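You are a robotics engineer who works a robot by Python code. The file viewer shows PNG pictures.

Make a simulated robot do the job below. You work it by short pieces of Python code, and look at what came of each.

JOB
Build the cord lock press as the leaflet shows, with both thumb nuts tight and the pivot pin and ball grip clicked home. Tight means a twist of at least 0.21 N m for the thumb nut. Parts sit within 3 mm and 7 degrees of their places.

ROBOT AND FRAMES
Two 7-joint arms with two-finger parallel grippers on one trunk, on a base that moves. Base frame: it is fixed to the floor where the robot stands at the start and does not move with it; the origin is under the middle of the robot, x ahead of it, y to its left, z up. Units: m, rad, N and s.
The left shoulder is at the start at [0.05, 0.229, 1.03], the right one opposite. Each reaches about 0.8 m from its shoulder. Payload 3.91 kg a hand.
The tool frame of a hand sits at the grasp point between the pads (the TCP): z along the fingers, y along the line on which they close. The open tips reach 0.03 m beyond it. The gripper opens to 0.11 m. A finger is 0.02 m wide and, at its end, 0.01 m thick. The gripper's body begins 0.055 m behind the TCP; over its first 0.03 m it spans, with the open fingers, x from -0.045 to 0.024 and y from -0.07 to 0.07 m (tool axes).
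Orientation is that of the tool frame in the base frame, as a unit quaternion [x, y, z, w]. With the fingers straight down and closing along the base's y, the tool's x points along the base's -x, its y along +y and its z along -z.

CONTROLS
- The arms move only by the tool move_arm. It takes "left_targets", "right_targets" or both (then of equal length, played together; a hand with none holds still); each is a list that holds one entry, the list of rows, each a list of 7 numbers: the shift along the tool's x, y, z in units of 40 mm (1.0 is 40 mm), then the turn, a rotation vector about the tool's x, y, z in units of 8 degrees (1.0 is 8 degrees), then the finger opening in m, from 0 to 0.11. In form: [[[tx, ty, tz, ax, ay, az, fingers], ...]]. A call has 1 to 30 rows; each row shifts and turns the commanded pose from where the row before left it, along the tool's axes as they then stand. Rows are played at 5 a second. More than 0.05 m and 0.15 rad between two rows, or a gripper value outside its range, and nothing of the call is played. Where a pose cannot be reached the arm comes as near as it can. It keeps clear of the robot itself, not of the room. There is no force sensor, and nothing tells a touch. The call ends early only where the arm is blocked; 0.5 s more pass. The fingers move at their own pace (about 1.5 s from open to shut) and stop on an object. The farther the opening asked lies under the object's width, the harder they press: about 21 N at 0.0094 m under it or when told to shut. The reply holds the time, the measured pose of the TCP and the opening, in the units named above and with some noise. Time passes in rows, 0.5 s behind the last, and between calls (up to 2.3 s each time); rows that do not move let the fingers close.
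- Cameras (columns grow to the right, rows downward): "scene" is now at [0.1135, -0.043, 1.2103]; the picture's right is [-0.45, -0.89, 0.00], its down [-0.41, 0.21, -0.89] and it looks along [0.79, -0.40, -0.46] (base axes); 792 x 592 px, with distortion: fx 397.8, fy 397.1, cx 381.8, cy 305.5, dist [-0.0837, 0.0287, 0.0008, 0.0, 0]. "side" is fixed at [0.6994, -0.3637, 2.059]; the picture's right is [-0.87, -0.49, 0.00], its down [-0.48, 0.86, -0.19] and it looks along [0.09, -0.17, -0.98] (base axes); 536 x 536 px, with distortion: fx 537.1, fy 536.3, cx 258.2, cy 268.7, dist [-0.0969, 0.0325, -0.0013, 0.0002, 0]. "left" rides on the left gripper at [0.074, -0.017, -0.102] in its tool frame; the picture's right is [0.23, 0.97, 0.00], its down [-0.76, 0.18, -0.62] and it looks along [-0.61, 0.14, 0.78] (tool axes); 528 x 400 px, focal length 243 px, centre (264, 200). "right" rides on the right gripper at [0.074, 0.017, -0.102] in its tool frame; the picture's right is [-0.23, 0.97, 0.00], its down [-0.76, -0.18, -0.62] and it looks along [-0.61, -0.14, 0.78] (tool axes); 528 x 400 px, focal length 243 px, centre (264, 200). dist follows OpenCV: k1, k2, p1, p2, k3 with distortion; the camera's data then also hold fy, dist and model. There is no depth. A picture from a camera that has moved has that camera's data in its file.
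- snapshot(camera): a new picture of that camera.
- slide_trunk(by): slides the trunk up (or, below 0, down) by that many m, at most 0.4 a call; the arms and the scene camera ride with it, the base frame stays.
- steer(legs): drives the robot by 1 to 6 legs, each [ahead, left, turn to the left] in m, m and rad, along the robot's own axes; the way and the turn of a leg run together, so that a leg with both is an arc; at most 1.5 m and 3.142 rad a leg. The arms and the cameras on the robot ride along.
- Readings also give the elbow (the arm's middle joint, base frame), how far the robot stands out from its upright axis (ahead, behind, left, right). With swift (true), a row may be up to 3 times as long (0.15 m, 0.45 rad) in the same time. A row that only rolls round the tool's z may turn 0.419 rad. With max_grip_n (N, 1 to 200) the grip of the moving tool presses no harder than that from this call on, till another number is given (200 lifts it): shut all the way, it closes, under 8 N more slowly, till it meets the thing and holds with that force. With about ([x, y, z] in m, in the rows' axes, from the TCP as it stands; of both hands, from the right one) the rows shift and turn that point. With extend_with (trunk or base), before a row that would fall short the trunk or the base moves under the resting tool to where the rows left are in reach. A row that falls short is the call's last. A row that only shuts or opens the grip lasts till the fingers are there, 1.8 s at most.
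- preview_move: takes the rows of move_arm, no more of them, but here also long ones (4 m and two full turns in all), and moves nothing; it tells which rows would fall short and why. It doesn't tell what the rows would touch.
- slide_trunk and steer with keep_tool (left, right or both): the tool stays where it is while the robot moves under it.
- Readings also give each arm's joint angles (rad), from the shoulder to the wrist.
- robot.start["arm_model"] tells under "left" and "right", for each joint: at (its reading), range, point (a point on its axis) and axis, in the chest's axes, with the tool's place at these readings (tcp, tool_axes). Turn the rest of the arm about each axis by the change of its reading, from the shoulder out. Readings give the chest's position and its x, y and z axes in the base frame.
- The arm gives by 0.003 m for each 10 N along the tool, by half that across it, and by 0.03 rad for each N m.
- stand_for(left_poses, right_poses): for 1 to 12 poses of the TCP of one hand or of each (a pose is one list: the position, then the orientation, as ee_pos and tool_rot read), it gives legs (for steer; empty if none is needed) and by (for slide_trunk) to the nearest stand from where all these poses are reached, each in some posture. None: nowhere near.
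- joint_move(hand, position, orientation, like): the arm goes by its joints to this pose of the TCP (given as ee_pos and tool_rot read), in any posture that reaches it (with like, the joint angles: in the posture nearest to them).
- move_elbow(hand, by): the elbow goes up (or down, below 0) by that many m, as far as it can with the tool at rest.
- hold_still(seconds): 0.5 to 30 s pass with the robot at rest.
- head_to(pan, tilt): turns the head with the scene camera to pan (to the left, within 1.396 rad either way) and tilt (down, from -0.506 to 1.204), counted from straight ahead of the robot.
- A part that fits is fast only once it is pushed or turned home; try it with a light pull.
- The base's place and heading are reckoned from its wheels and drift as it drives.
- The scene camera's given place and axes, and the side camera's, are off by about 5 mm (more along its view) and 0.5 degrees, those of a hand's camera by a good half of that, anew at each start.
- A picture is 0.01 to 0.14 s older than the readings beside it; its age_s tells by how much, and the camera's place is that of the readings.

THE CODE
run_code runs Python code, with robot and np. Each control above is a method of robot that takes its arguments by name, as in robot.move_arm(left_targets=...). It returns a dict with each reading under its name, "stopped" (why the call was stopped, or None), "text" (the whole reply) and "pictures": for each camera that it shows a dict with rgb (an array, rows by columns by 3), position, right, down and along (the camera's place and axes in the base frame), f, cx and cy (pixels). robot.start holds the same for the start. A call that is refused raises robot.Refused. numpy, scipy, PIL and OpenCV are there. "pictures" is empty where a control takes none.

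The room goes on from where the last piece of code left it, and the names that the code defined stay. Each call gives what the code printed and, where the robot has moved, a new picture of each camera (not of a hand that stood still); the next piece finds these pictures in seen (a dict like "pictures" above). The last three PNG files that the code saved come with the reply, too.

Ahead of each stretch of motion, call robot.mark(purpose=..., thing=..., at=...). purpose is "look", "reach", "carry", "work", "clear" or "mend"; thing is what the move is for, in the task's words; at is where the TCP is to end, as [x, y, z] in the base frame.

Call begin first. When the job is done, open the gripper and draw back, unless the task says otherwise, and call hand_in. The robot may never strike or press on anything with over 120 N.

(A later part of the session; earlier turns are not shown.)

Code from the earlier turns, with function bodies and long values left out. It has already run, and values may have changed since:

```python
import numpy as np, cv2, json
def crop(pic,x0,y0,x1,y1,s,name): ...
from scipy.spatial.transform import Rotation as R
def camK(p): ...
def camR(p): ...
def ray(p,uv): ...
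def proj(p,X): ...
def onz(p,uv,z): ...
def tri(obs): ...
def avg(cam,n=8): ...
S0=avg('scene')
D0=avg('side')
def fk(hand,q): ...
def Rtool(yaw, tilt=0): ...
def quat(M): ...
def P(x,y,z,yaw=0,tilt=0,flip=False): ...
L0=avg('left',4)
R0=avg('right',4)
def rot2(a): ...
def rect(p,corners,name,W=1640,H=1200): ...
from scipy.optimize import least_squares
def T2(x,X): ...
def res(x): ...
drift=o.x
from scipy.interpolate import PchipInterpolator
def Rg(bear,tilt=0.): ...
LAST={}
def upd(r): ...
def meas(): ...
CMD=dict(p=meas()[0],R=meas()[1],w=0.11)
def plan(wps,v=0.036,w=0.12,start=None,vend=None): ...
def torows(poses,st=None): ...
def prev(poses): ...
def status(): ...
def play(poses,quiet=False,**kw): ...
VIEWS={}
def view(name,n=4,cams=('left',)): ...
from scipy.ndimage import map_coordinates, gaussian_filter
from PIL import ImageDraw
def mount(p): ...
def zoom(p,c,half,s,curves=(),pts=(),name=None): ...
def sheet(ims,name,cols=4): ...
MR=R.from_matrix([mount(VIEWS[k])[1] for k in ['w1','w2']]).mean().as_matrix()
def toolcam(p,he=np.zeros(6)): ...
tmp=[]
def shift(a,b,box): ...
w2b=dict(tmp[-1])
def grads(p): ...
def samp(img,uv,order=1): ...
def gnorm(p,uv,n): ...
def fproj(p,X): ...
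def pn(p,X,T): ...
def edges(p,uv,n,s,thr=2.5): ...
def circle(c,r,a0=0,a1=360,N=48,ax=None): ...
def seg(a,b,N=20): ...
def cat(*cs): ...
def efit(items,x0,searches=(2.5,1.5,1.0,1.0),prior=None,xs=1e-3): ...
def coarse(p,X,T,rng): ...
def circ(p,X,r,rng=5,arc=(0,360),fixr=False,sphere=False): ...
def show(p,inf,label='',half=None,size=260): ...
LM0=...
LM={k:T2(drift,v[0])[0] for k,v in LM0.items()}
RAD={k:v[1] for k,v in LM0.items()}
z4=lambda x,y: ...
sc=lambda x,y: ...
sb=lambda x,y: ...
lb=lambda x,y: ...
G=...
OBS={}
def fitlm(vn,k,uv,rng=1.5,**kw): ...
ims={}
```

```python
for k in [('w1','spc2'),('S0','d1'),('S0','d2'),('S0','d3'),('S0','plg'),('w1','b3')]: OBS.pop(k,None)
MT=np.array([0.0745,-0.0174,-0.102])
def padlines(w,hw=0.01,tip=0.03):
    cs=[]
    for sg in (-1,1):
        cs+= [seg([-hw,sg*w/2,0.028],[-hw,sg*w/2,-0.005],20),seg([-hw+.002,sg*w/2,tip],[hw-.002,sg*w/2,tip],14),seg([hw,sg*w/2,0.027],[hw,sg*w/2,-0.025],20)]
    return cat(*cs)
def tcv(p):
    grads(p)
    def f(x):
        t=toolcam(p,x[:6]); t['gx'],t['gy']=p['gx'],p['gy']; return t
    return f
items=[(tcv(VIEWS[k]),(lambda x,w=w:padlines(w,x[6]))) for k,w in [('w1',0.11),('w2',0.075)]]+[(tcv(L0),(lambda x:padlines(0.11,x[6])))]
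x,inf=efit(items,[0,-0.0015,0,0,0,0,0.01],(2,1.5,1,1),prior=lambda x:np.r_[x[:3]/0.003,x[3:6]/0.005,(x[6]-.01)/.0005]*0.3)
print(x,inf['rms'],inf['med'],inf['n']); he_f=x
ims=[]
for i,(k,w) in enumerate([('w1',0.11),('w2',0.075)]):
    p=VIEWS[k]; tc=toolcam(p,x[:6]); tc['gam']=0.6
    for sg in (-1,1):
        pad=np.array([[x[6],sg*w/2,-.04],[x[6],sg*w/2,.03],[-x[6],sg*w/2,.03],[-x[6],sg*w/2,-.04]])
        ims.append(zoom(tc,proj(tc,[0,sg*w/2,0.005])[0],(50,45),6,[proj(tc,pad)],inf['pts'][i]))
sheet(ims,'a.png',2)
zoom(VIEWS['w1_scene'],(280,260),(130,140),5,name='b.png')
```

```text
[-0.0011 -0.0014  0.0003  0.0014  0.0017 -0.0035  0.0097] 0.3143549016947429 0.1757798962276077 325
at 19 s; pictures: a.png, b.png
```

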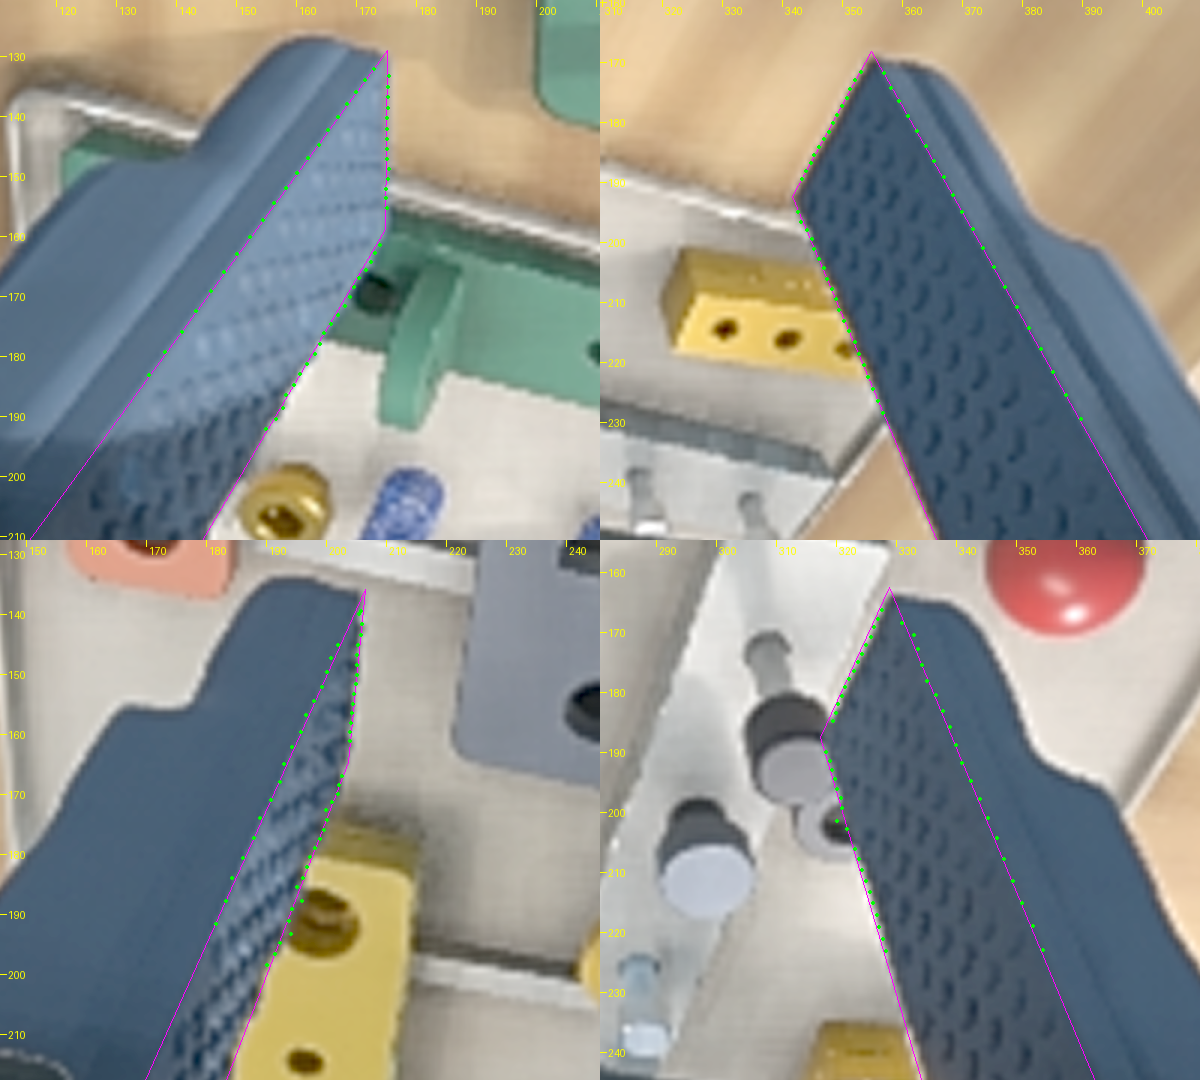

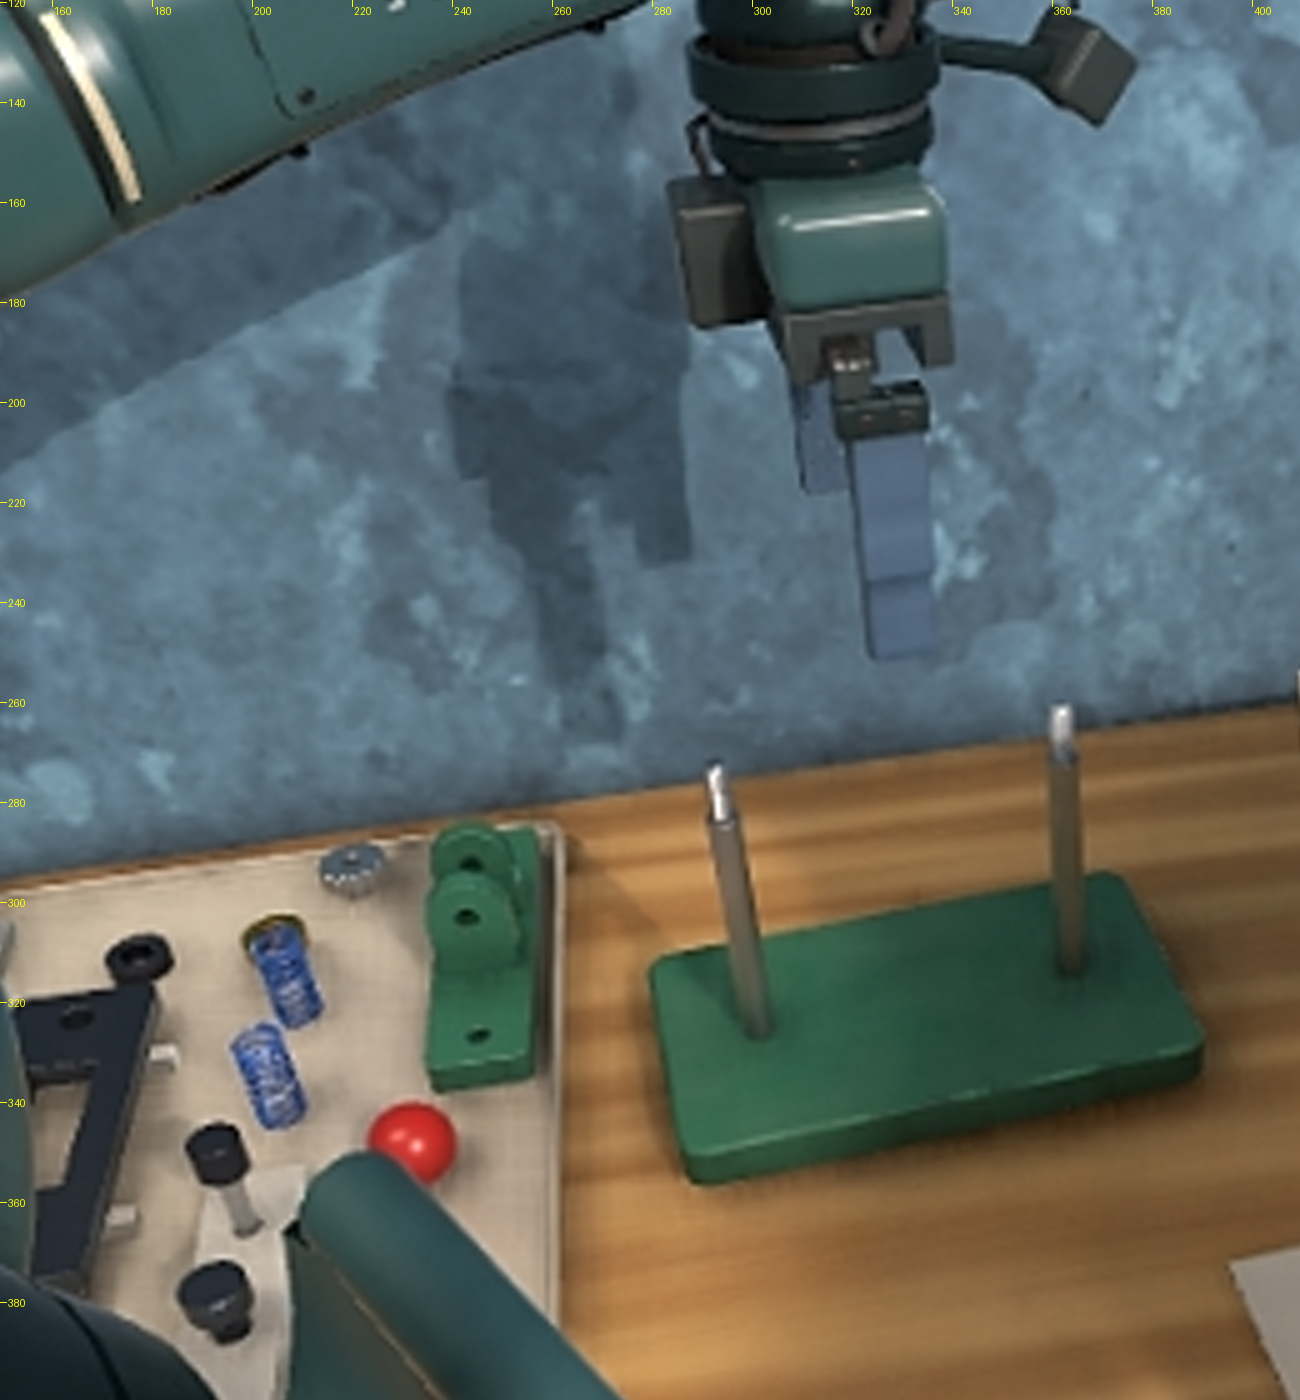

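```python
s5=lambda x,y:(150+x/5-.4,120+y/5-.4)
ims=[]
for k,uv in dict(g1=(76,1018),b2=(478,1035),nutF=(352,863)).items():
    inf=fitlm('w1_scene',k,s5(*uv),fixr=True); ims.append(show(VIEWS['w1_scene'],inf,k))
VIEWS['w2_scene']=avg('scene',4); VIEWS['w2_scene']['cam']='scene'
for k,uv in dict(ball=(413,1143),b2=(478,1035),nutF=(352,863)).items():
    inf=fitlm('w2_scene',k,s5(*uv),fixr=True); ims.append(show(VIEWS['w2_scene'],inf,k))
OBS[('w1_scene','t1')]=np.array(s5(715,770)); OBS[('w1_scene','t2')]=np.array(s5(1061,710))
OBS[('S0','t1')]=np.array(sb(943,104));OBS[('S0','t2')]=np.array(sb(1163,76))
OBS[('D0','t1')]=np.array(sc(712,306));OBS[('D0','t2')]=np.array(sc(831,110))
SIG={k:0.6 for k in OBS if k[1] in('t1','t2') and k[0]!='w1'}
SIG.update({k:0.5 for k in OBS if k[1] in('spr1','spr2','p1','p2','p3','pin','plg','spc1','spc2')})
sheet(ims,'a.png',6)
def toolpose(p):
    Q=camR(p)@MR.T; return p['position']-Q@MT,Q
def mkcam(p,pos,Q):
    d=dict(p); d.update(position=pos,right=Q[:,0],down=Q[:,1],along=Q[:,2]); return d
rvm=lambda v:R.from_rotvec(v).as_matrix()
def handcam(p,he,d=np.zeros(6),src='cam'):
    t,Q=toolpose(p)
    if src=='ee': t=np.array(p['read']['left_ee_pos'])
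    t=t+d[:3]; Q=rvm(d[3:])@Q
    return mkcam(p,t+Q@(MT+he[:3]),Q@MR@rvm(he[3:6]))
def fixcam(p,d,dr=None):
    pos,Q=p['position']+d[:3],rvm(d[3:])@camR(p)
    if dr is not None: pos=T2(dr,pos)[0]; Q=rvm([0,0,dr[2]])@Q
    return mkcam(p,pos,Q)
FP=np.array([[sx*0.0097,sg*w/2,z] for sx in(-1,1) for sg in(-1,1) for w in(0.11,0.075) for z in (0.03,0.0)])
FUV=fproj(toolcam(VIEWS['w1'],he_f[:6]),FP)
BA={}
def runBA(src='cam',sp=0.0006,sr=0.0015,verbose=True):
    lms=sorted({k for v,k in OBS}); hv=sorted({v for v,k in OBS if VIEWS[v].get('cam')=='left'})
    def unpack(x):
        o=dict(he=x[:6],dr=x[6:9],S0=x[9:15],D0=x[15:21],sc=x[21:27]); i=27
        o['hv']={v:x[i+6*j:i+6*j+6] for j,v in enumerate(hv)}; i+=6*len(hv)
        o['lm']={k:x[i+3*j:i+3*j+3] for j,k in enumerate(lms)}; return o
    def cams(o):
        c={v:handcam(VIEWS[v],o['he'],o['hv'][v],src) for v in hv}
        c['S0']=fixcam(S0,o['S0'],o['dr']);c['D0']=fixcam(D0,o['D0'],o['dr'])
        l=handcam(L0,o['he'],np.zeros(6),src); c['L0']=fixcam(l,np.zeros(6),o['dr'])
        for v in {v for v,k in OBS}:
            if VIEWS[v].get('cam')=='scene': c[v]=fixcam(VIEWS[v],o['sc'])
        return c
    byv={}
    for v,k in OBS: byv.setdefault(v,[]).append(k)
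    def res(x,detail=False):
        o=unpack(x); c=cams(o); rr=[]; det={}
        for v,ks in byv.items():
            e=fproj(c[v],np.array([o['lm'][k] for k in ks]))-np.array([OBS[v,k] for k in ks]); det[v]=dict(zip(ks,e))
            rr.append((e/np.array([SIG.get((v,k),0.2 if v!='L0' else 0.5) for k in ks])[:,None]).ravel())
        if detail: return det
        s6=lambda a,b:np.r_[[a]*3,[b]*3]
        rr+=[o['he']/s6(.003,.005),o['S0']/s6(.006,.009),o['D0']/s6(.008,.009),o['sc']/s6(.006,.009),(fproj(toolcam(VIEWS['w1'],o['he']),FP)-FUV).ravel()/0.8]
        rr+=[d/s6(sp,sr) for d in o['hv'].values()]+[(o['lm'][k]-LM[k])/0.02 for k in lms]
        for grp in FLAT:
            g=[k for k in grp if k in o['lm']]
            rr+=[np.array([(o['lm'][k][2]-o['lm'][g[0]][2])/0.0003 for k in g[1:]])]
        return np.concatenate(rr)
    x0=np.r_[BA.get('he',he_f[:6]),drift,np.zeros(18),np.zeros(6*len(hv)),np.concatenate([LM[k] for k in lms])]
    s=least_squares(res,x0,loss='soft_l1',f_scale=1.5,x_scale=1e-3); o=unpack(s.x)
    sd=unpack(np.sqrt(np.diag(np.linalg.inv(s.jac.T@s.jac))))
    o['cams']=cams(o);o['sd']=sd;o['cost']=s.cost;o['det']=res(s.x,True)
    if verbose:
        print('cost',s.cost,'n',len(s.fun)); 
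        for k in ['he','dr','S0','D0','sc']: print(k,o[k],'sd',sd[k])
        for v in hv: print(v,np.round(o['hv'][v]*1e3,2),'ee-cam',np.round((np.array(VIEWS[v]['read']['left_ee_pos'])-toolpose(VIEWS[v])[0])*1e3,2))
        for v,d in o['det'].items(): print(v,'rms',round(float(np.sqrt(np.mean(np.square(list(d.values()))))),2),{k:np.round(e,1).tolist() for k,e in d.items() if np.abs(e).max()>0.6})
    return o
FLAT=[['g1','g2'],['o1','o2'],['y1','y2','y3','y4','y5'],['b1','b2','b3'],['d1','d2','d3'],['p1','p2','p3'],['t1','t2'],['spr1','spr2'],['spc1','spc2'],['bush1','bush2'],['nutN','nutF']]
o2=runBA('ee',verbose=False); print('ee cost',o2['cost'])
o=runBA('cam')
for k,X in o['lm'].items(): print(k,X,np.round(o['sd']['lm'][k]*1e3,1))
for a,b in [('g1','g2'),('o1','o2'),('y1','y2'),('b1','b2'),('t1','t2'),('y3','y5'),('d1','d3')]:
    d=o['lm'][a]-o['lm'][b]; print(a,b,np.linalg.norm(d),np.degrees(np.arctan2(d[1],d[0])))
```

```text
ee cost 28.273138230037315
cost 27.320763360388753 n 346
he [-0.0009 -0.0021  0.0005 -0.0017  0.0062 -0.0029] sd [0.0004 0.0004 0.0003 0.0027 0.0022 0.0019]
dr [0.0006 0.0001 0.0293] sd [0.0019 0.0032 0.0049]
S0 [-0.004   0.0027 -0.0024  0.0076  0.006  -0.0006] sd [0.0021 0.0027 0.0024 0.0029 0.0029 0.0046]
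D0 [-0.0007  0.0049 -0.0034  0.0038  0.0039 -0.0016] sd [0.0053 0.0063 0.0026 0.0051 0.0043 0.0046]
sc [-0.0046  0.0013 -0.0043  0.0034  0.0042  0.0014] sd [0.0029 0.003  0.0034 0.0037 0.0045 0.0034]
w1 [-0.07  0.21 -0.06  0.02  0.72 -1.15] ee-cam [-0.15  1.48  0.84]
w2 [ 0.25 -0.37  0.23 -0.43 -0.2   1.7 ] ee-cam [-0.29  0.02 -0.04]
w1 rms 0.13 {}
w2 rms 0.1 {}
D0 rms 0.26 {'spr1': [-0.9, -1.2], 'spr2': [0.1, -0.8]}
S0 rms 0.14 {}
L0 rms 0.21 {}
w1_scene rms 0.1 {}
w2_scene rms 0.05 {}
b1 [ 0.9737 -0.4497  0.8378] [1.  0.9 1.1]
b2 [ 0.8507 -0.439   0.8378] [0.6 0.6 1.1]
b3 [ 0.9122 -0.4441  0.8378] [0.7 0.8 1.2]
ball [ 0.7971 -0.4128  0.837 ] [0.6 0.6 1.1]
bush1 [ 0.9362 -0.3609  0.8421] [0.7 0.7 1.1]
bush2 [ 0.717  -0.2909  0.8419] [0.8 0.8 1.1]
d1 [ 0.6342 -0.4195  0.847 ] [0.8 0.8 1.4]
d2 [ 0.6143 -0.42    0.847 ] [0.9 0.8 1.4]
d3 [ 0.5948 -0.4204  0.8469] [0.9 0.8 1.4]
g1 [ 0.9048 -0.2872  0.8414] [0.7 0.7 1.2]
g2 [ 0.7823 -0.2756  0.8415] [0.7 0.7 1.2]
nutF [ 0.9842 -0.3909  0.8379] [1.  0.8 1.3]
nutN [ 0.6553 -0.168   0.8379] [1.1 1.  1.3]
o1 [ 0.9319 -0.1974  0.8397] [1.  1.  1.3]
o2 [ 0.8088 -0.1898  0.8396] [0.8 0.9 1.2]
p1 [ 0.6735 -0.3492  0.8648] [1.  0.9 1.3]
p2 [ 0.6322 -0.3447  0.8648] [1.3 1.1 1.3]
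p3 [ 0.5905 -0.3417  0.8648] [1.3 1.2 1.3]
pin [ 0.7685 -0.356   0.8827] [1.1 0.9 1.8]
plg [ 0.7223 -0.3529  0.8613] [0.9 0.8 1.4]
spc1 [ 0.9525 -0.3033  0.8443] [ 3.2  1.4 14. ]
spc2 [ 0.7213 -0.3904  0.8443] [ 1.3  1.4 14. ]
spr1 [ 0.9023 -0.3692  0.8582] [0.8 1.1 2.3]
spr2 [ 0.8417 -0.3647  0.8582] [0.9 1.  2.2]
t1 [ 0.8145 -0.5429  0.9619] [0.5 0.7 1. ]
t2 [ 0.815  -0.6664  0.9619] [0.6 0.7 1. ]
y1 [ 0.7244 -0.2199  0.8458] [0.9 0.9 1.2]
y2 [ 0.6016 -0.2093  0.8458] [1.1 1.  1.2]
y3 [ 0.6829 -0.2164  0.8457] [0.9 0.9 1.2]
y4 [ 0.6632 -0.2148  0.8458] [1.  0.9 1.2]
y5 [ 0.6435 -0.2131  0.8458] [1.  1.  1.2]
g1 g2 0.12308798511206553 -5.443933487566162
o1 o2 0.1233034279264698 -3.527221769330743
y1 y2 0.12326545850414224 -4.907366928601411
b1 b2 0.12343798503687198 -4.992427764903454
t1 t2 0.12347144515796607 90.24239702692492
y3 y5 0.03961289326730199 -4.873793759687615
d1 d3 0.039372260958195716 1.3058257548522834
at 19 s; pictures: a.png
```

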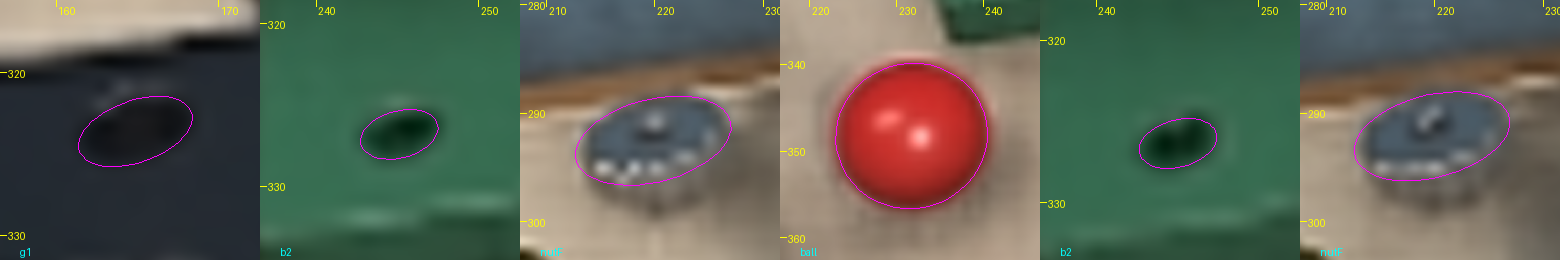

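```python
def accept(o):
    BA.clear();BA.update(o); LM.update({k:v.copy() for k,v in o['lm'].items()})
accept(o)
def cam(v):
    p=VIEWS[v]; grads(p)
    if v in BA['cams']: c=BA['cams'][v]
    elif p['cam']=='left': c=handcam(p,BA['he'])
    elif p['cam']=='scene': c=fixcam(p,BA['sc'])
    else: c=fixcam(p,BA['D0'],BA['dr'])
    c=dict(c); c['gx'],c['gy']=p['gx'],p['gy']; return c
def frame(x,y,z,yaw): 
    Q=rvm([0,0,yaw]); return lambda c:(c[0]@Q.T+[x,y,z],c[1]@Q.T)
def rectc(L,W,z=0,m=0.005,N=16,sides='abcd'):
    d=dict(a=seg([-L/2+m,W/2,z],[L/2-m,W/2,z],2*N),b=seg([-L/2+m,-W/2,z],[L/2-m,-W/2,z],2*N),c=seg([L/2,-W/2+m,z],[L/2,W/2-m,z],N),d=seg([-L/2,-W/2+m,z],[-L/2,W/2-m,z],N))
    return cat(*[d[s] for s in sides])
def cylsil(p,c,r,z0,z1,N=16):
    d=np.array(c[:2])-p['position'][:2]; D=np.linalg.norm(d); d/=D; n=np.array([-d[1],d[0]]); s=min(r/D,0.99); out=[]
    for sg in(-1,1):
        q=np.array(c[:2])+r*(sg*np.sqrt(1-s*s)*n-s*d); out.append(seg([*q,z0],[*q,z1],N))
    return cat(*out)
def drawfit(p,X,inf_pts,name=None,s=None,pad=8):
    uv=fproj(p,X); uv=uv[(uv[:,0]>-5)&(uv[:,0]<p['rgb'].shape[1]+5)&(uv[:,1]>-5)&(uv[:,1]<p['rgb'].shape[0]+5)]
    lo,hi=uv.min(0)-pad,uv.max(0)+pad; s=s or max(1,min(10,int(700/max(hi-lo))))
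    return zoom(p,(lo+hi)/2,(hi-lo)/2,s,[np.array([q,q+[0.15,0.15]]) for q in uv],inf_pts,name)
c2=cam('w2'); gc=(LM['g1']+LM['g2'])/2; gy=np.radians(-5.44)
fn=lambda x: frame(*gc,gy)(cat(rectc(x[0],x[1]),rectc(x[2],x[3],m=0.002),seg([-x[2]/2,-0.007,-x[4]],[-x[2]/2,0.007,-x[4]],12)))
x,inf=efit([(c2,fn)],[0.165,0.050,0.064,0.023,0.007],(4,2,1,1)); print('grey',x,inf['med']); ims=[drawfit(c2,fn(x)[0],inf['pts'][0])]
cs=cam('w2_scene');c1=cam('w1');cD=cam('D0');cS=cam('S0')
bc=(LM['t1']+LM['t2'])/2
print([onz(cs,uv,0.84) for uv in [s5(758,1035),s5(1069,971)]], tri([(cs,s5(758,1035)),(c1,z4(718,500)),(cS,sb(927,355))]))
fb=lambda x,s: frame(x[0],x[1],x[2],x[3])(rectc(x[4],x[5],m=0.015,sides=s))
items=[(c1,lambda x:fb(x,'abc')),(cD,lambda x:fb(x,'abcd')),(cs,lambda x:fb(x,'b')),(cS,lambda x:fb(x,'bd'))]
x,inf=efit(items,[bc[0],bc[1],0.841,np.radians(90.24),0.2,0.124],(5,3,1.5,1)); print('base',x,np.degrees(x[3]),inf['med'],bc); xb=x
ims+=[drawfit(c,f(x)[0],pt) for (c,f),pt in zip(items,inf['pts'])]
sheet(ims,'a.png',3)
items=[(c,(lambda x,c=c,i=i:cylsil(c,x[2*i:2*i+2],x[4],0.848,0.935))) for c,i in [(cs,0),(cs,1),(cS,0),(cS,1),(c1,0)]]
x,inf=efit(items,[*LM['t1'][:2],*LM['t2'][:2],0.006],(2,1,1)); print('posts',x,inf['med'],LM['t1'],LM['t2'])
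def postcurves(c,t,zs=0.944):
    return [fproj(c,circle([t[0],t[1],z],r,0,367.5,49)[0]) for z,r in [(t[2],0.003),(zs,0.006),(xb[2],0.006)]]
ims=[zoom(c,fproj(c,LM[t]-[0,0,0.012])[0],(16,20),10,postcurves(c,LM[t])) for c,t in [(cs,'t1'),(cs,'t2'),(cS,'t1'),(cS,'t2'),(c1,'t1'),(c1,'t2')]]
sheet(ims+[zoom(c,fproj(c,LM[t]-[0,0,0.012])[0],(16,20),10) for c,t in [(cs,'t1'),(cs,'t2'),(cS,'t1'),(cS,'t2'),(c1,'t1'),(c1,'t2')]],'b.png',6)
```

```text
grey [ 0.1657  0.056   0.0674  0.0259 -0.0003] 0.31474307375706195
[array([ 0.8146, -0.5426,  0.84  ]), array([ 0.8154, -0.6655,  0.84  ])] (array([ 0.8152, -0.5434,  0.8409]), [np.float64(0.0013715749687490584), np.float64(0.0009609654889189815), np.float64(0.001292299295406474)])
base [ 0.8146 -0.6044  0.8422  1.5712  0.1952  0.1166] 90.0213715377789 0.23588713401903377 [ 0.8147 -0.6047  0.9619]
posts [ 0.8158 -0.5433  0.8139 -0.6656  0.0058] 0.19432607474195462 [ 0.8145 -0.5429  0.9619] [ 0.815  -0.6664  0.9619]
at 19 s; pictures: b.png
```

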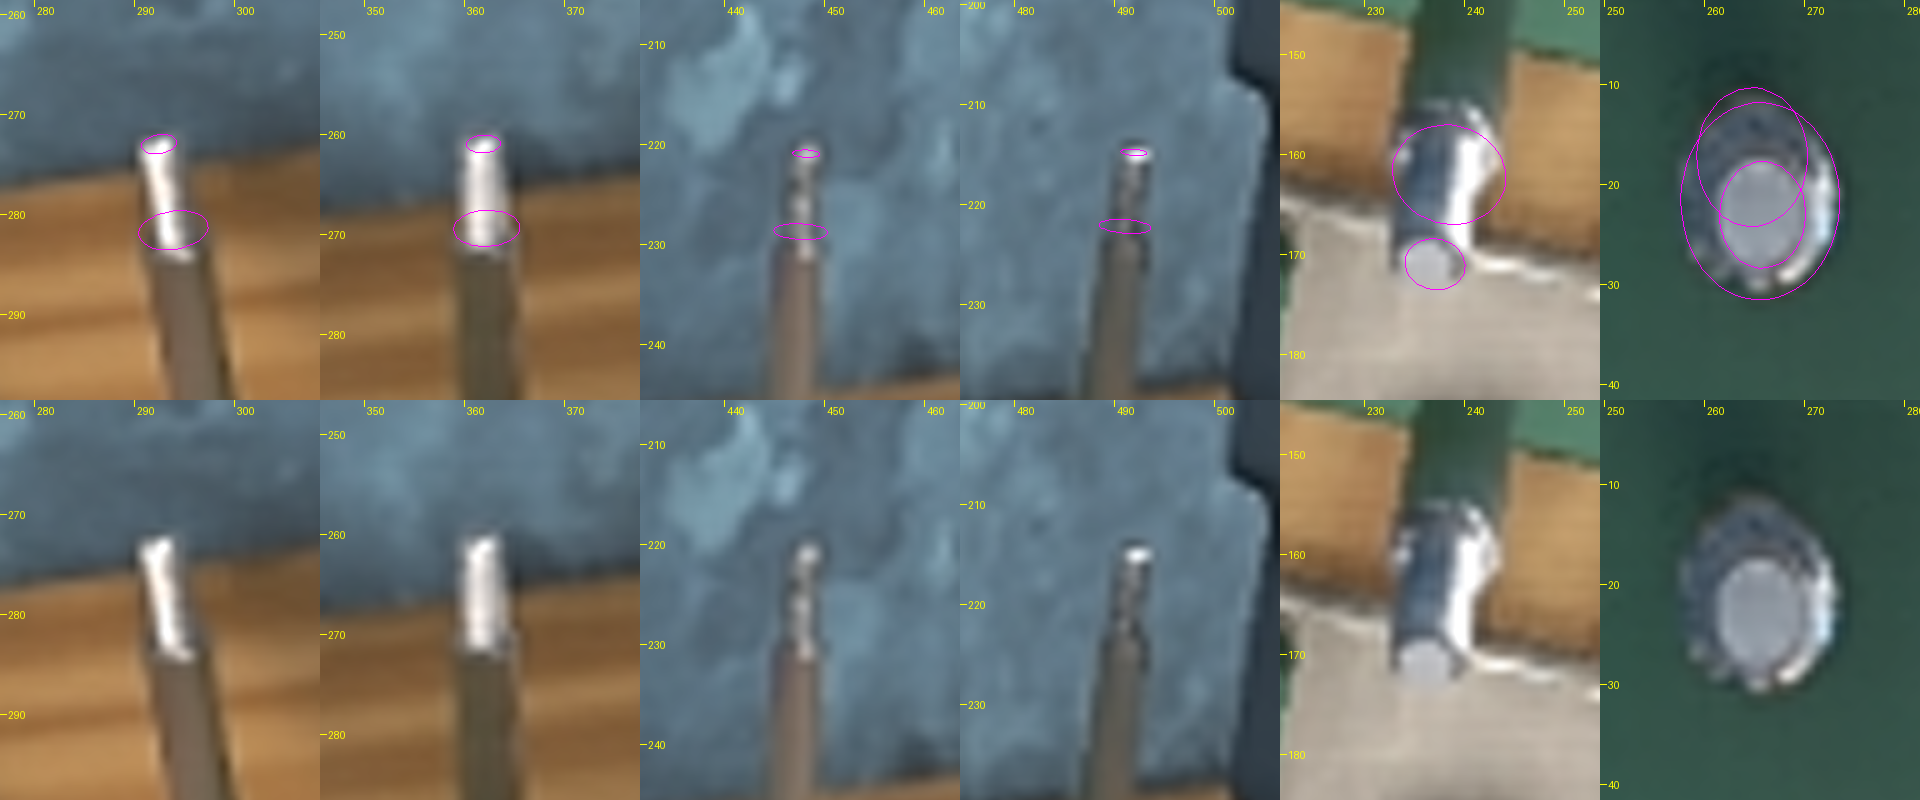

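View /workdir/runs/start0/a.png

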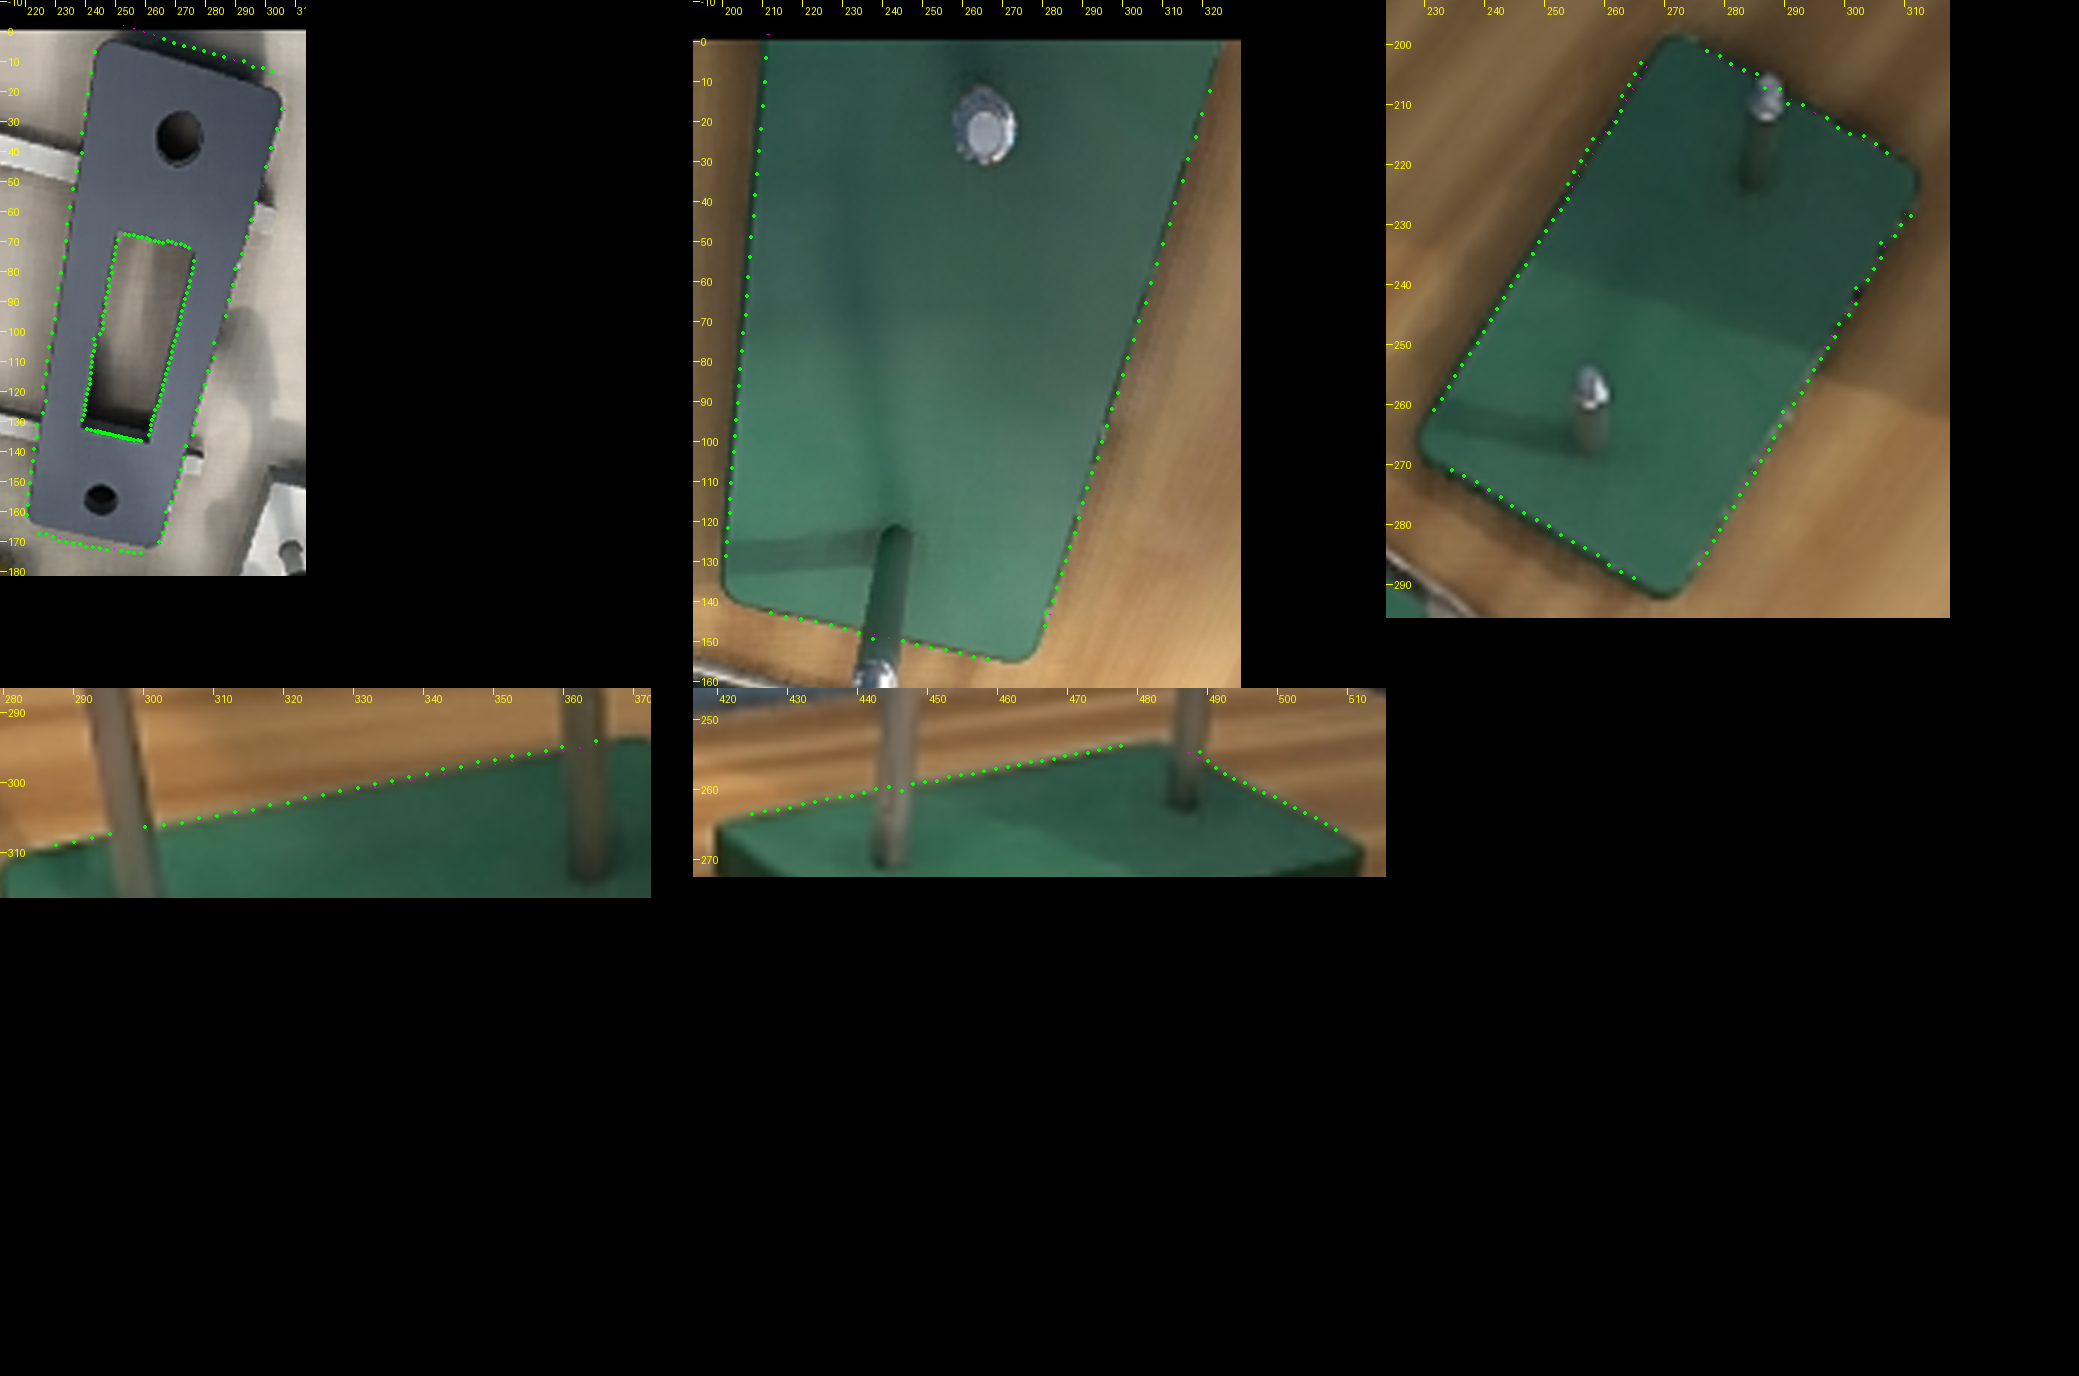

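```python
def onplane(p,uv,n,d):
    o_,r_=ray(p,uv); return o_+r_*(d-o_@n)/(r_@n)
cs1=cam('w1_scene'); t,Q=toolpose(VIEWS['w1'])
for nm,uv,xs in [('cam low',(1098,127),(0.80,0.83)),('cam right',(1137,62),(0.80,0.83)),('cam left',(1030,80),(0.80,0.83)),('box bl',(694,326),(0.775,0.79,0.82)),('box tl',(667,185),(0.775,0.79,0.82)),('rail br',(955,362),(0.73,)),('rail bl',(797,382),(0.73,)),('tip',(900,658),(0.735,)),('step',(897,578),(0.728,)),('ring r',(940,70),(0.80,)),('ring l',(688,70),(0.80,))]:
    print(nm,[Q.T@(onplane(cs1,s5(*uv),np.array([1.,0,0]),x)-t) for x in xs])
def box(c,L,W,z0,z1,yaw):
    Qz=rvm([0,0,yaw]); P4=np.array([[L/2,W/2,0],[L/2,-W/2,0],[-L/2,-W/2,0],[-L/2,W/2,0],[L/2,W/2,0]])@Qz.T+[c[0],c[1],0]
    return [P4+[0,0,z0],P4+[0,0,z1]]
yc=(LM['y1']+LM['y2'])/2; oc=(LM['o1']+LM['o2'])/2; brc=(LM['b1']+LM['b2'])/2
cur=box(gc,0.158,0.056,gc[2]-0.010,gc[2],gy)+box(yc,0.158,0.040,yc[2]-0.016,yc[2],np.radians(-4.9))+box(oc,0.148,0.03,oc[2]-0.008,oc[2],np.radians(-3.5))+box(LM['d2'],0.065,0.023,0.822,0.847,np.radians(1.3))+box(brc,0.158,0.036,0.822,brc[2],np.radians(-5))+box(bc,0.195,0.1166,0.820,0.842,np.pi/2)
zoom(cS,(395,310),(125,70),7,[fproj(cS,c) for c in cur],name='a.png')
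zoom(cS,(395,310),(125,70),7,name='b.png')
```

```text
cam low [array([ 0.0788, -0.0004, -0.0987]), array([ 0.0874, -0.0304, -0.0898])]
cam right [array([ 0.0909, -0.0004, -0.1162]), array([ 0.1001, -0.0304, -0.1082])]
cam left [array([ 0.0589, -0.0004, -0.1138]), array([ 0.0665, -0.0304, -0.1058])]
box bl [array([-0.0463,  0.0245, -0.063 ]), array([-0.0453,  0.0096, -0.0574]), array([-0.0432, -0.0204, -0.0462])]
box tl [array([-0.0481,  0.0245, -0.1026]), array([-0.0471,  0.0095, -0.098 ]), array([-0.0451, -0.0205, -0.089 ])]
rail br [array([ 0.0176,  0.0696, -0.0612])]
rail bl [array([-0.025 ,  0.0696, -0.0613])]
tip [array([-0.0038,  0.0647,  0.0294])]
step [array([-0.0036,  0.0716, -0.0006])]
ring r [array([ 0.033 , -0.0005, -0.1189])]
ring l [array([-0.0365, -0.0005, -0.1253])]
at 19 s; pictures: a.png, b.png
```

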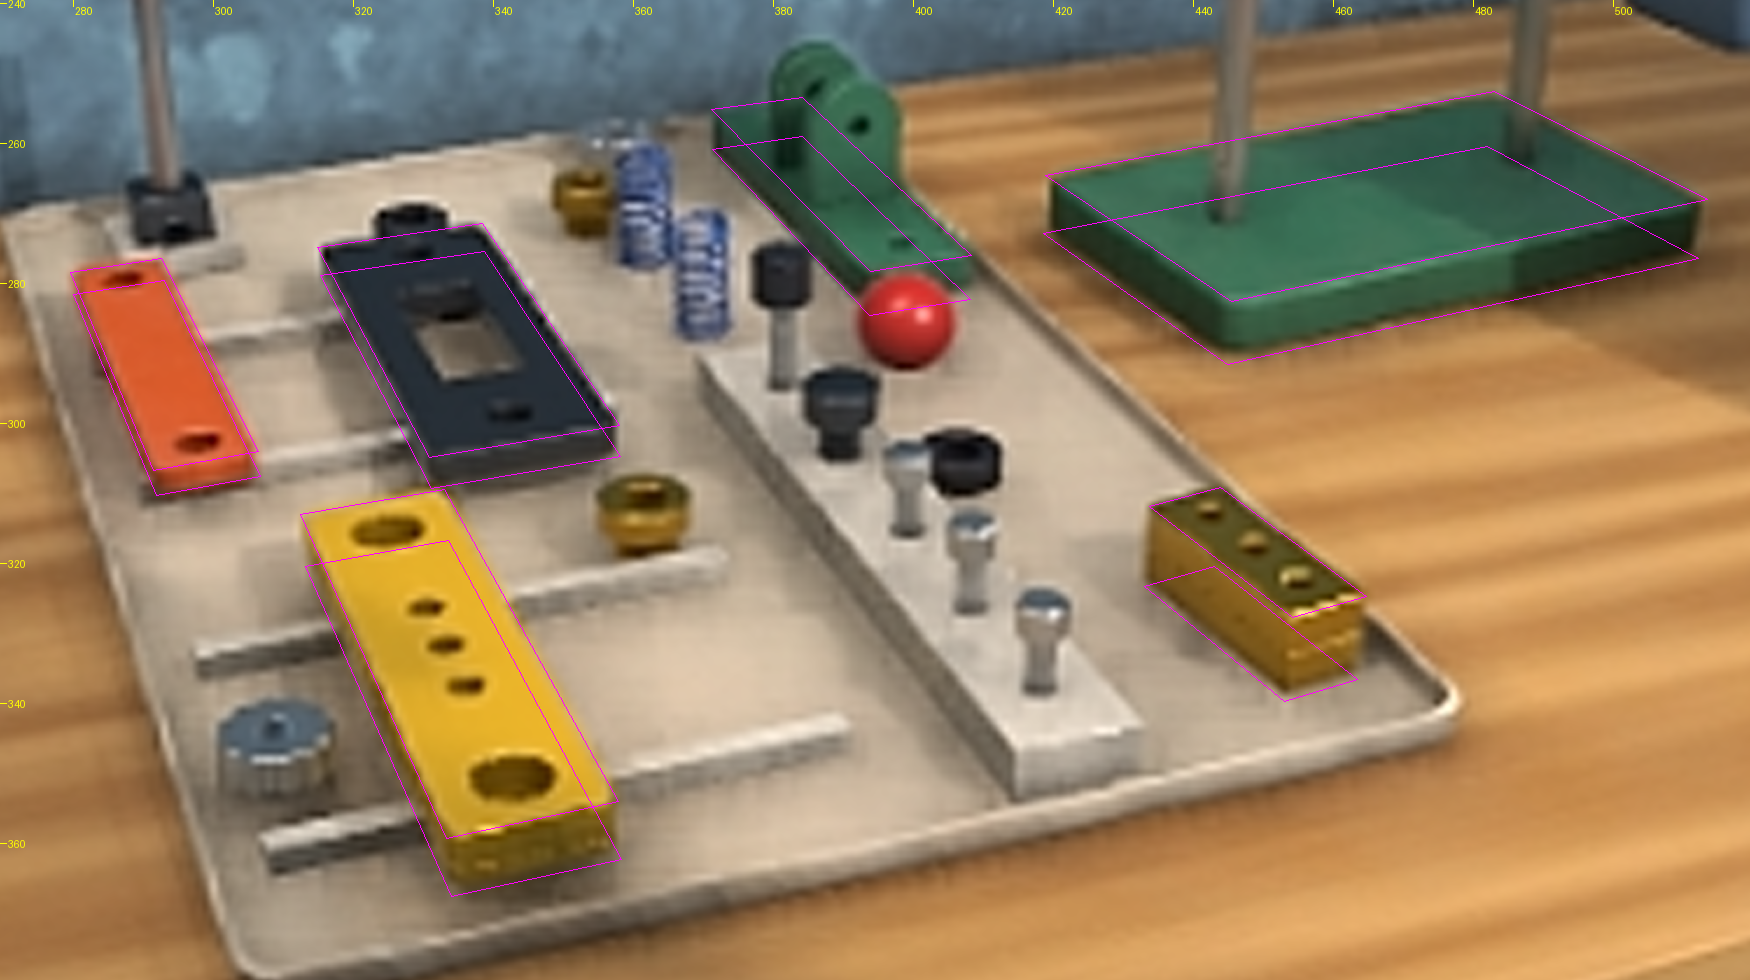

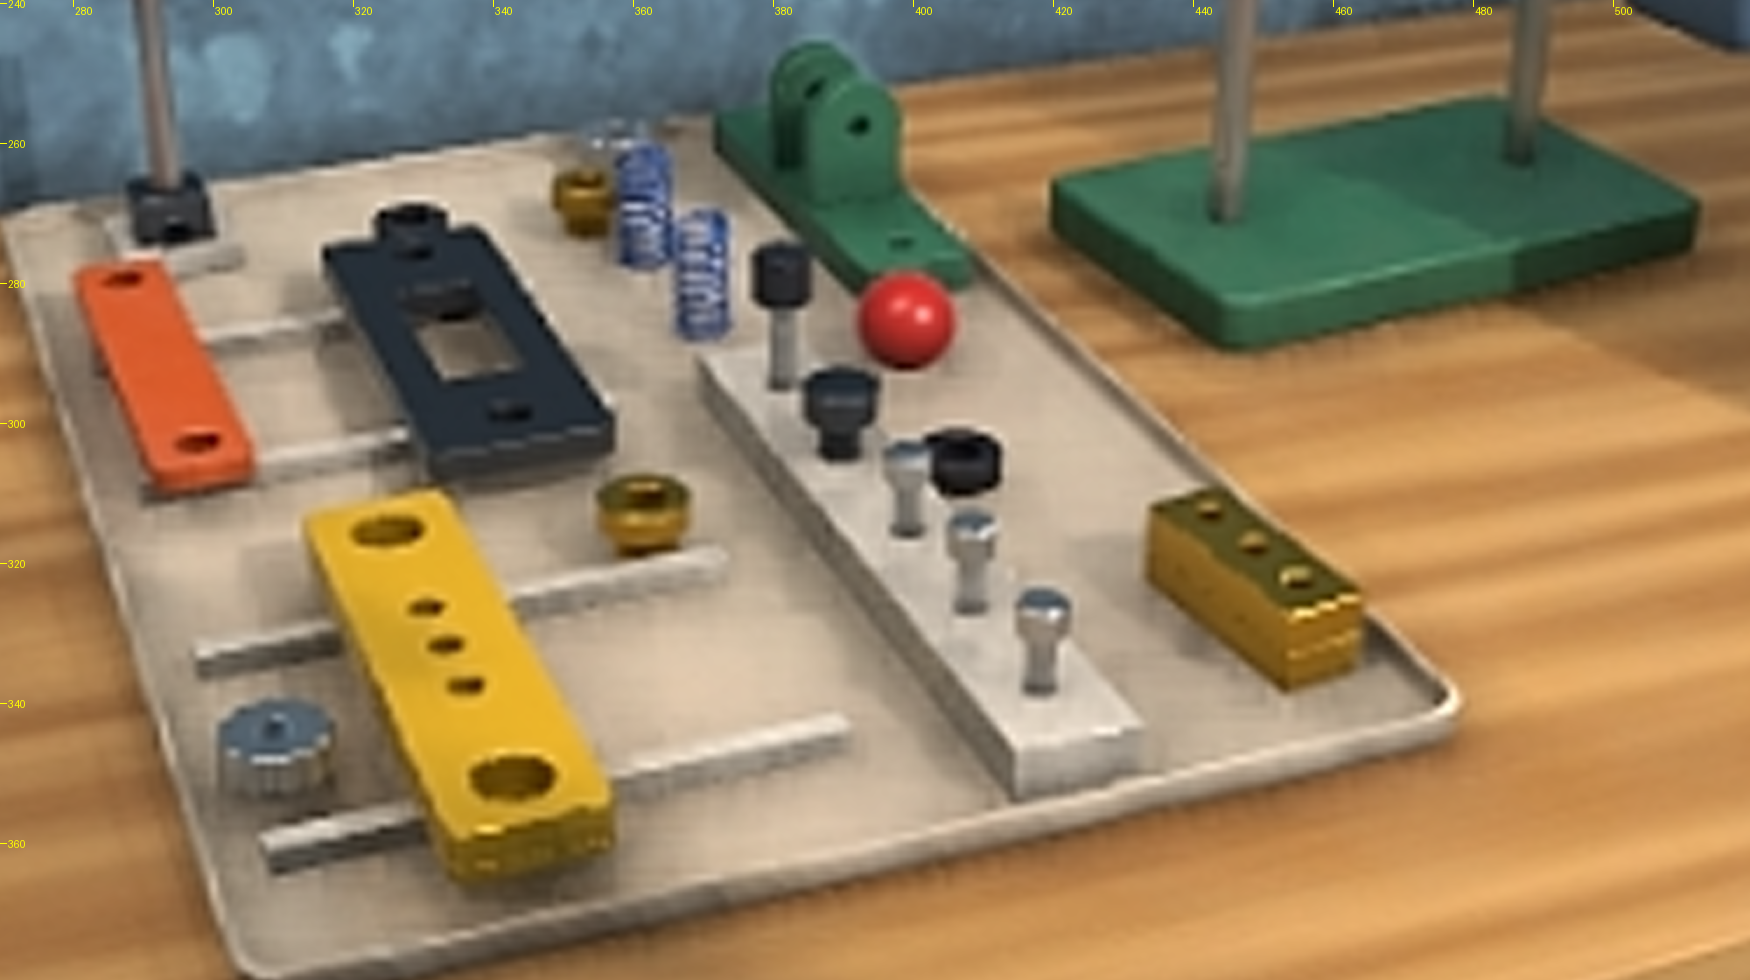

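```python
def plan(wps,v=0.036,w=0.125,start=None):
    """wps: list of (pos,Rot or None,width or None); a width is ordered at the start of its stretch"""
    st=start or CMD
    Ps=[np.array(st['p'],float)];Rs=[st['R']];Ws=[st['w']];Vs=[]
    for wp in wps:
        wp=list(wp)+[None]*(4-len(wp))
        Ps.append(np.array(wp[0],float) if wp[0] is not None else Ps[-1]);Rs.append(wp[1] if wp[1] is not None else Rs[-1]);Ws.append(wp[2] if wp[2] is not None else Ws[-1]);Vs.append(wp[3] or v)
    n=len(Ps); rv=[R.from_matrix(Rs[i].T@Rs[i+1]).as_rotvec() for i in range(n-1)]
    T=np.r_[0,np.cumsum([max(np.linalg.norm(Ps[i+1]-Ps[i])/Vs[i],np.linalg.norm(rv[i])/w,0.3) for i in range(n-1)])]
    f=PchipInterpolator(T,np.array(Ps)) if n>2 else (lambda t: Ps[0]+(Ps[1]-Ps[0])*t/T[1])
    N=max(1,int(np.ceil(T[-1]+(1.5 if T[-1]>1.2 else 0))))
    while True:
        k=np.arange(N)+.5; sp=np.minimum(1,np.minimum(k+.25,N-k+.25)/2.); s=np.cumsum(sp)/sp.sum()*T[-1]
        poses=[]
        for t in s:
            t=min(t,T[-1]); i=min(np.searchsorted(T,t,side='left')-1,n-2); i=max(i,0); a=(t-T[i])/(T[i+1]-T[i])
            poses.append((np.array(f(t)),Rs[i]@R.from_rotvec(rv[i]*a).as_matrix(),Ws[i+1]))
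        rows=torows(poses,st); A=np.array(rows)
        if np.linalg.norm(A[:,:3],axis=1).max()*0.04<0.049 and np.linalg.norm(A[:,3:6],axis=1).max()*np.radians(8)<0.148: return poses
        N+=1
def go(wps,v=0.036,w=0.125,**kw):
    ps=plan(wps,v,w); t=prev(ps)['text']
    if 'every row' not in t: raise RuntimeError(t)
    return play(ps,**kw)
def grip(wd,**kw):
    return play([(CMD['p'],CMD['R'],wd)],**kw)
def terr(v):
    t,Q=toolpose(VIEWS[v]); c=VIEWS[v]['cmd']; return t-c['p'],R.from_matrix(Q@c['R'].T).as_rotvec()
def play(poses,quiet=False,**kw):
    for i in range(0,len(poses),30):
        ch=poses[i:i+30]
        r=robot.move_arm(left_targets=[torows(ch)],**kw); upd(r)
        CMD.update(p=ch[-1][0],R=ch[-1][1],w=ch[-1][2])
        extra=[l for l in r['text'].split('\n') if not any(l.startswith(k) for k in ['clock','left_','right_','trunk tr','robot x','stands','chest','head','left joints allow'])]
        if extra: print('NOTE',extra)
        if r['stopped']:
            status(); raise RuntimeError('stopped: '+str(r['stopped']))
    if not quiet: status()
    return r
print(terr('w1'),terr('w2'))
tgt=np.array([gc[0],gc[1],0.8637])-np.array([0.0007,-0.0007,-0.0007])
robot.mark(purpose='reach',thing='grey die holder plate',at=tgt.tolist())
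go([(tgt+[0,0,0.03],Rg(-5.6)),(tgt,None,None,0.015)],v=0.03)
V=view('g_pre'); print(terr('g_pre'))
c=cam('g_pre'); zoom(c,(264,135),(220,135),3.5,[fproj(c,circle(LM[n],RAD[n],0,367.5,49)[0]) for n in LM if (LM[n]-c['position'])@c['along']>0.05],name='a.png')
```

```text
(array([-0.0004, -0.0013, -0.0006]), array([-0.0016, -0.0011,  0.0008])) (array([ 0.0007, -0.0007, -0.0008]), array([-0.002 ,  0.0002,  0.0032]))
t 20.8 tcp [ 0.8432 -0.28    0.8637] err mm [ 0.4  0.7 -0.7] rot mrad [ 2.1  1.9 -4.3] w 0.0754 q [1.981, 2.04, -2.096, 1.279, -1.702, 1.374, 0.309] elb [0.5684, -0.182, 1.1175] chest [0.1335, -0.4642, 1.1747]  
(array([-0.0001, -0.0007, -0.0004]), array([ 0.0001,  0.0026, -0.0031]))
at 21 s; pictures: scene, left, side, a.png
```

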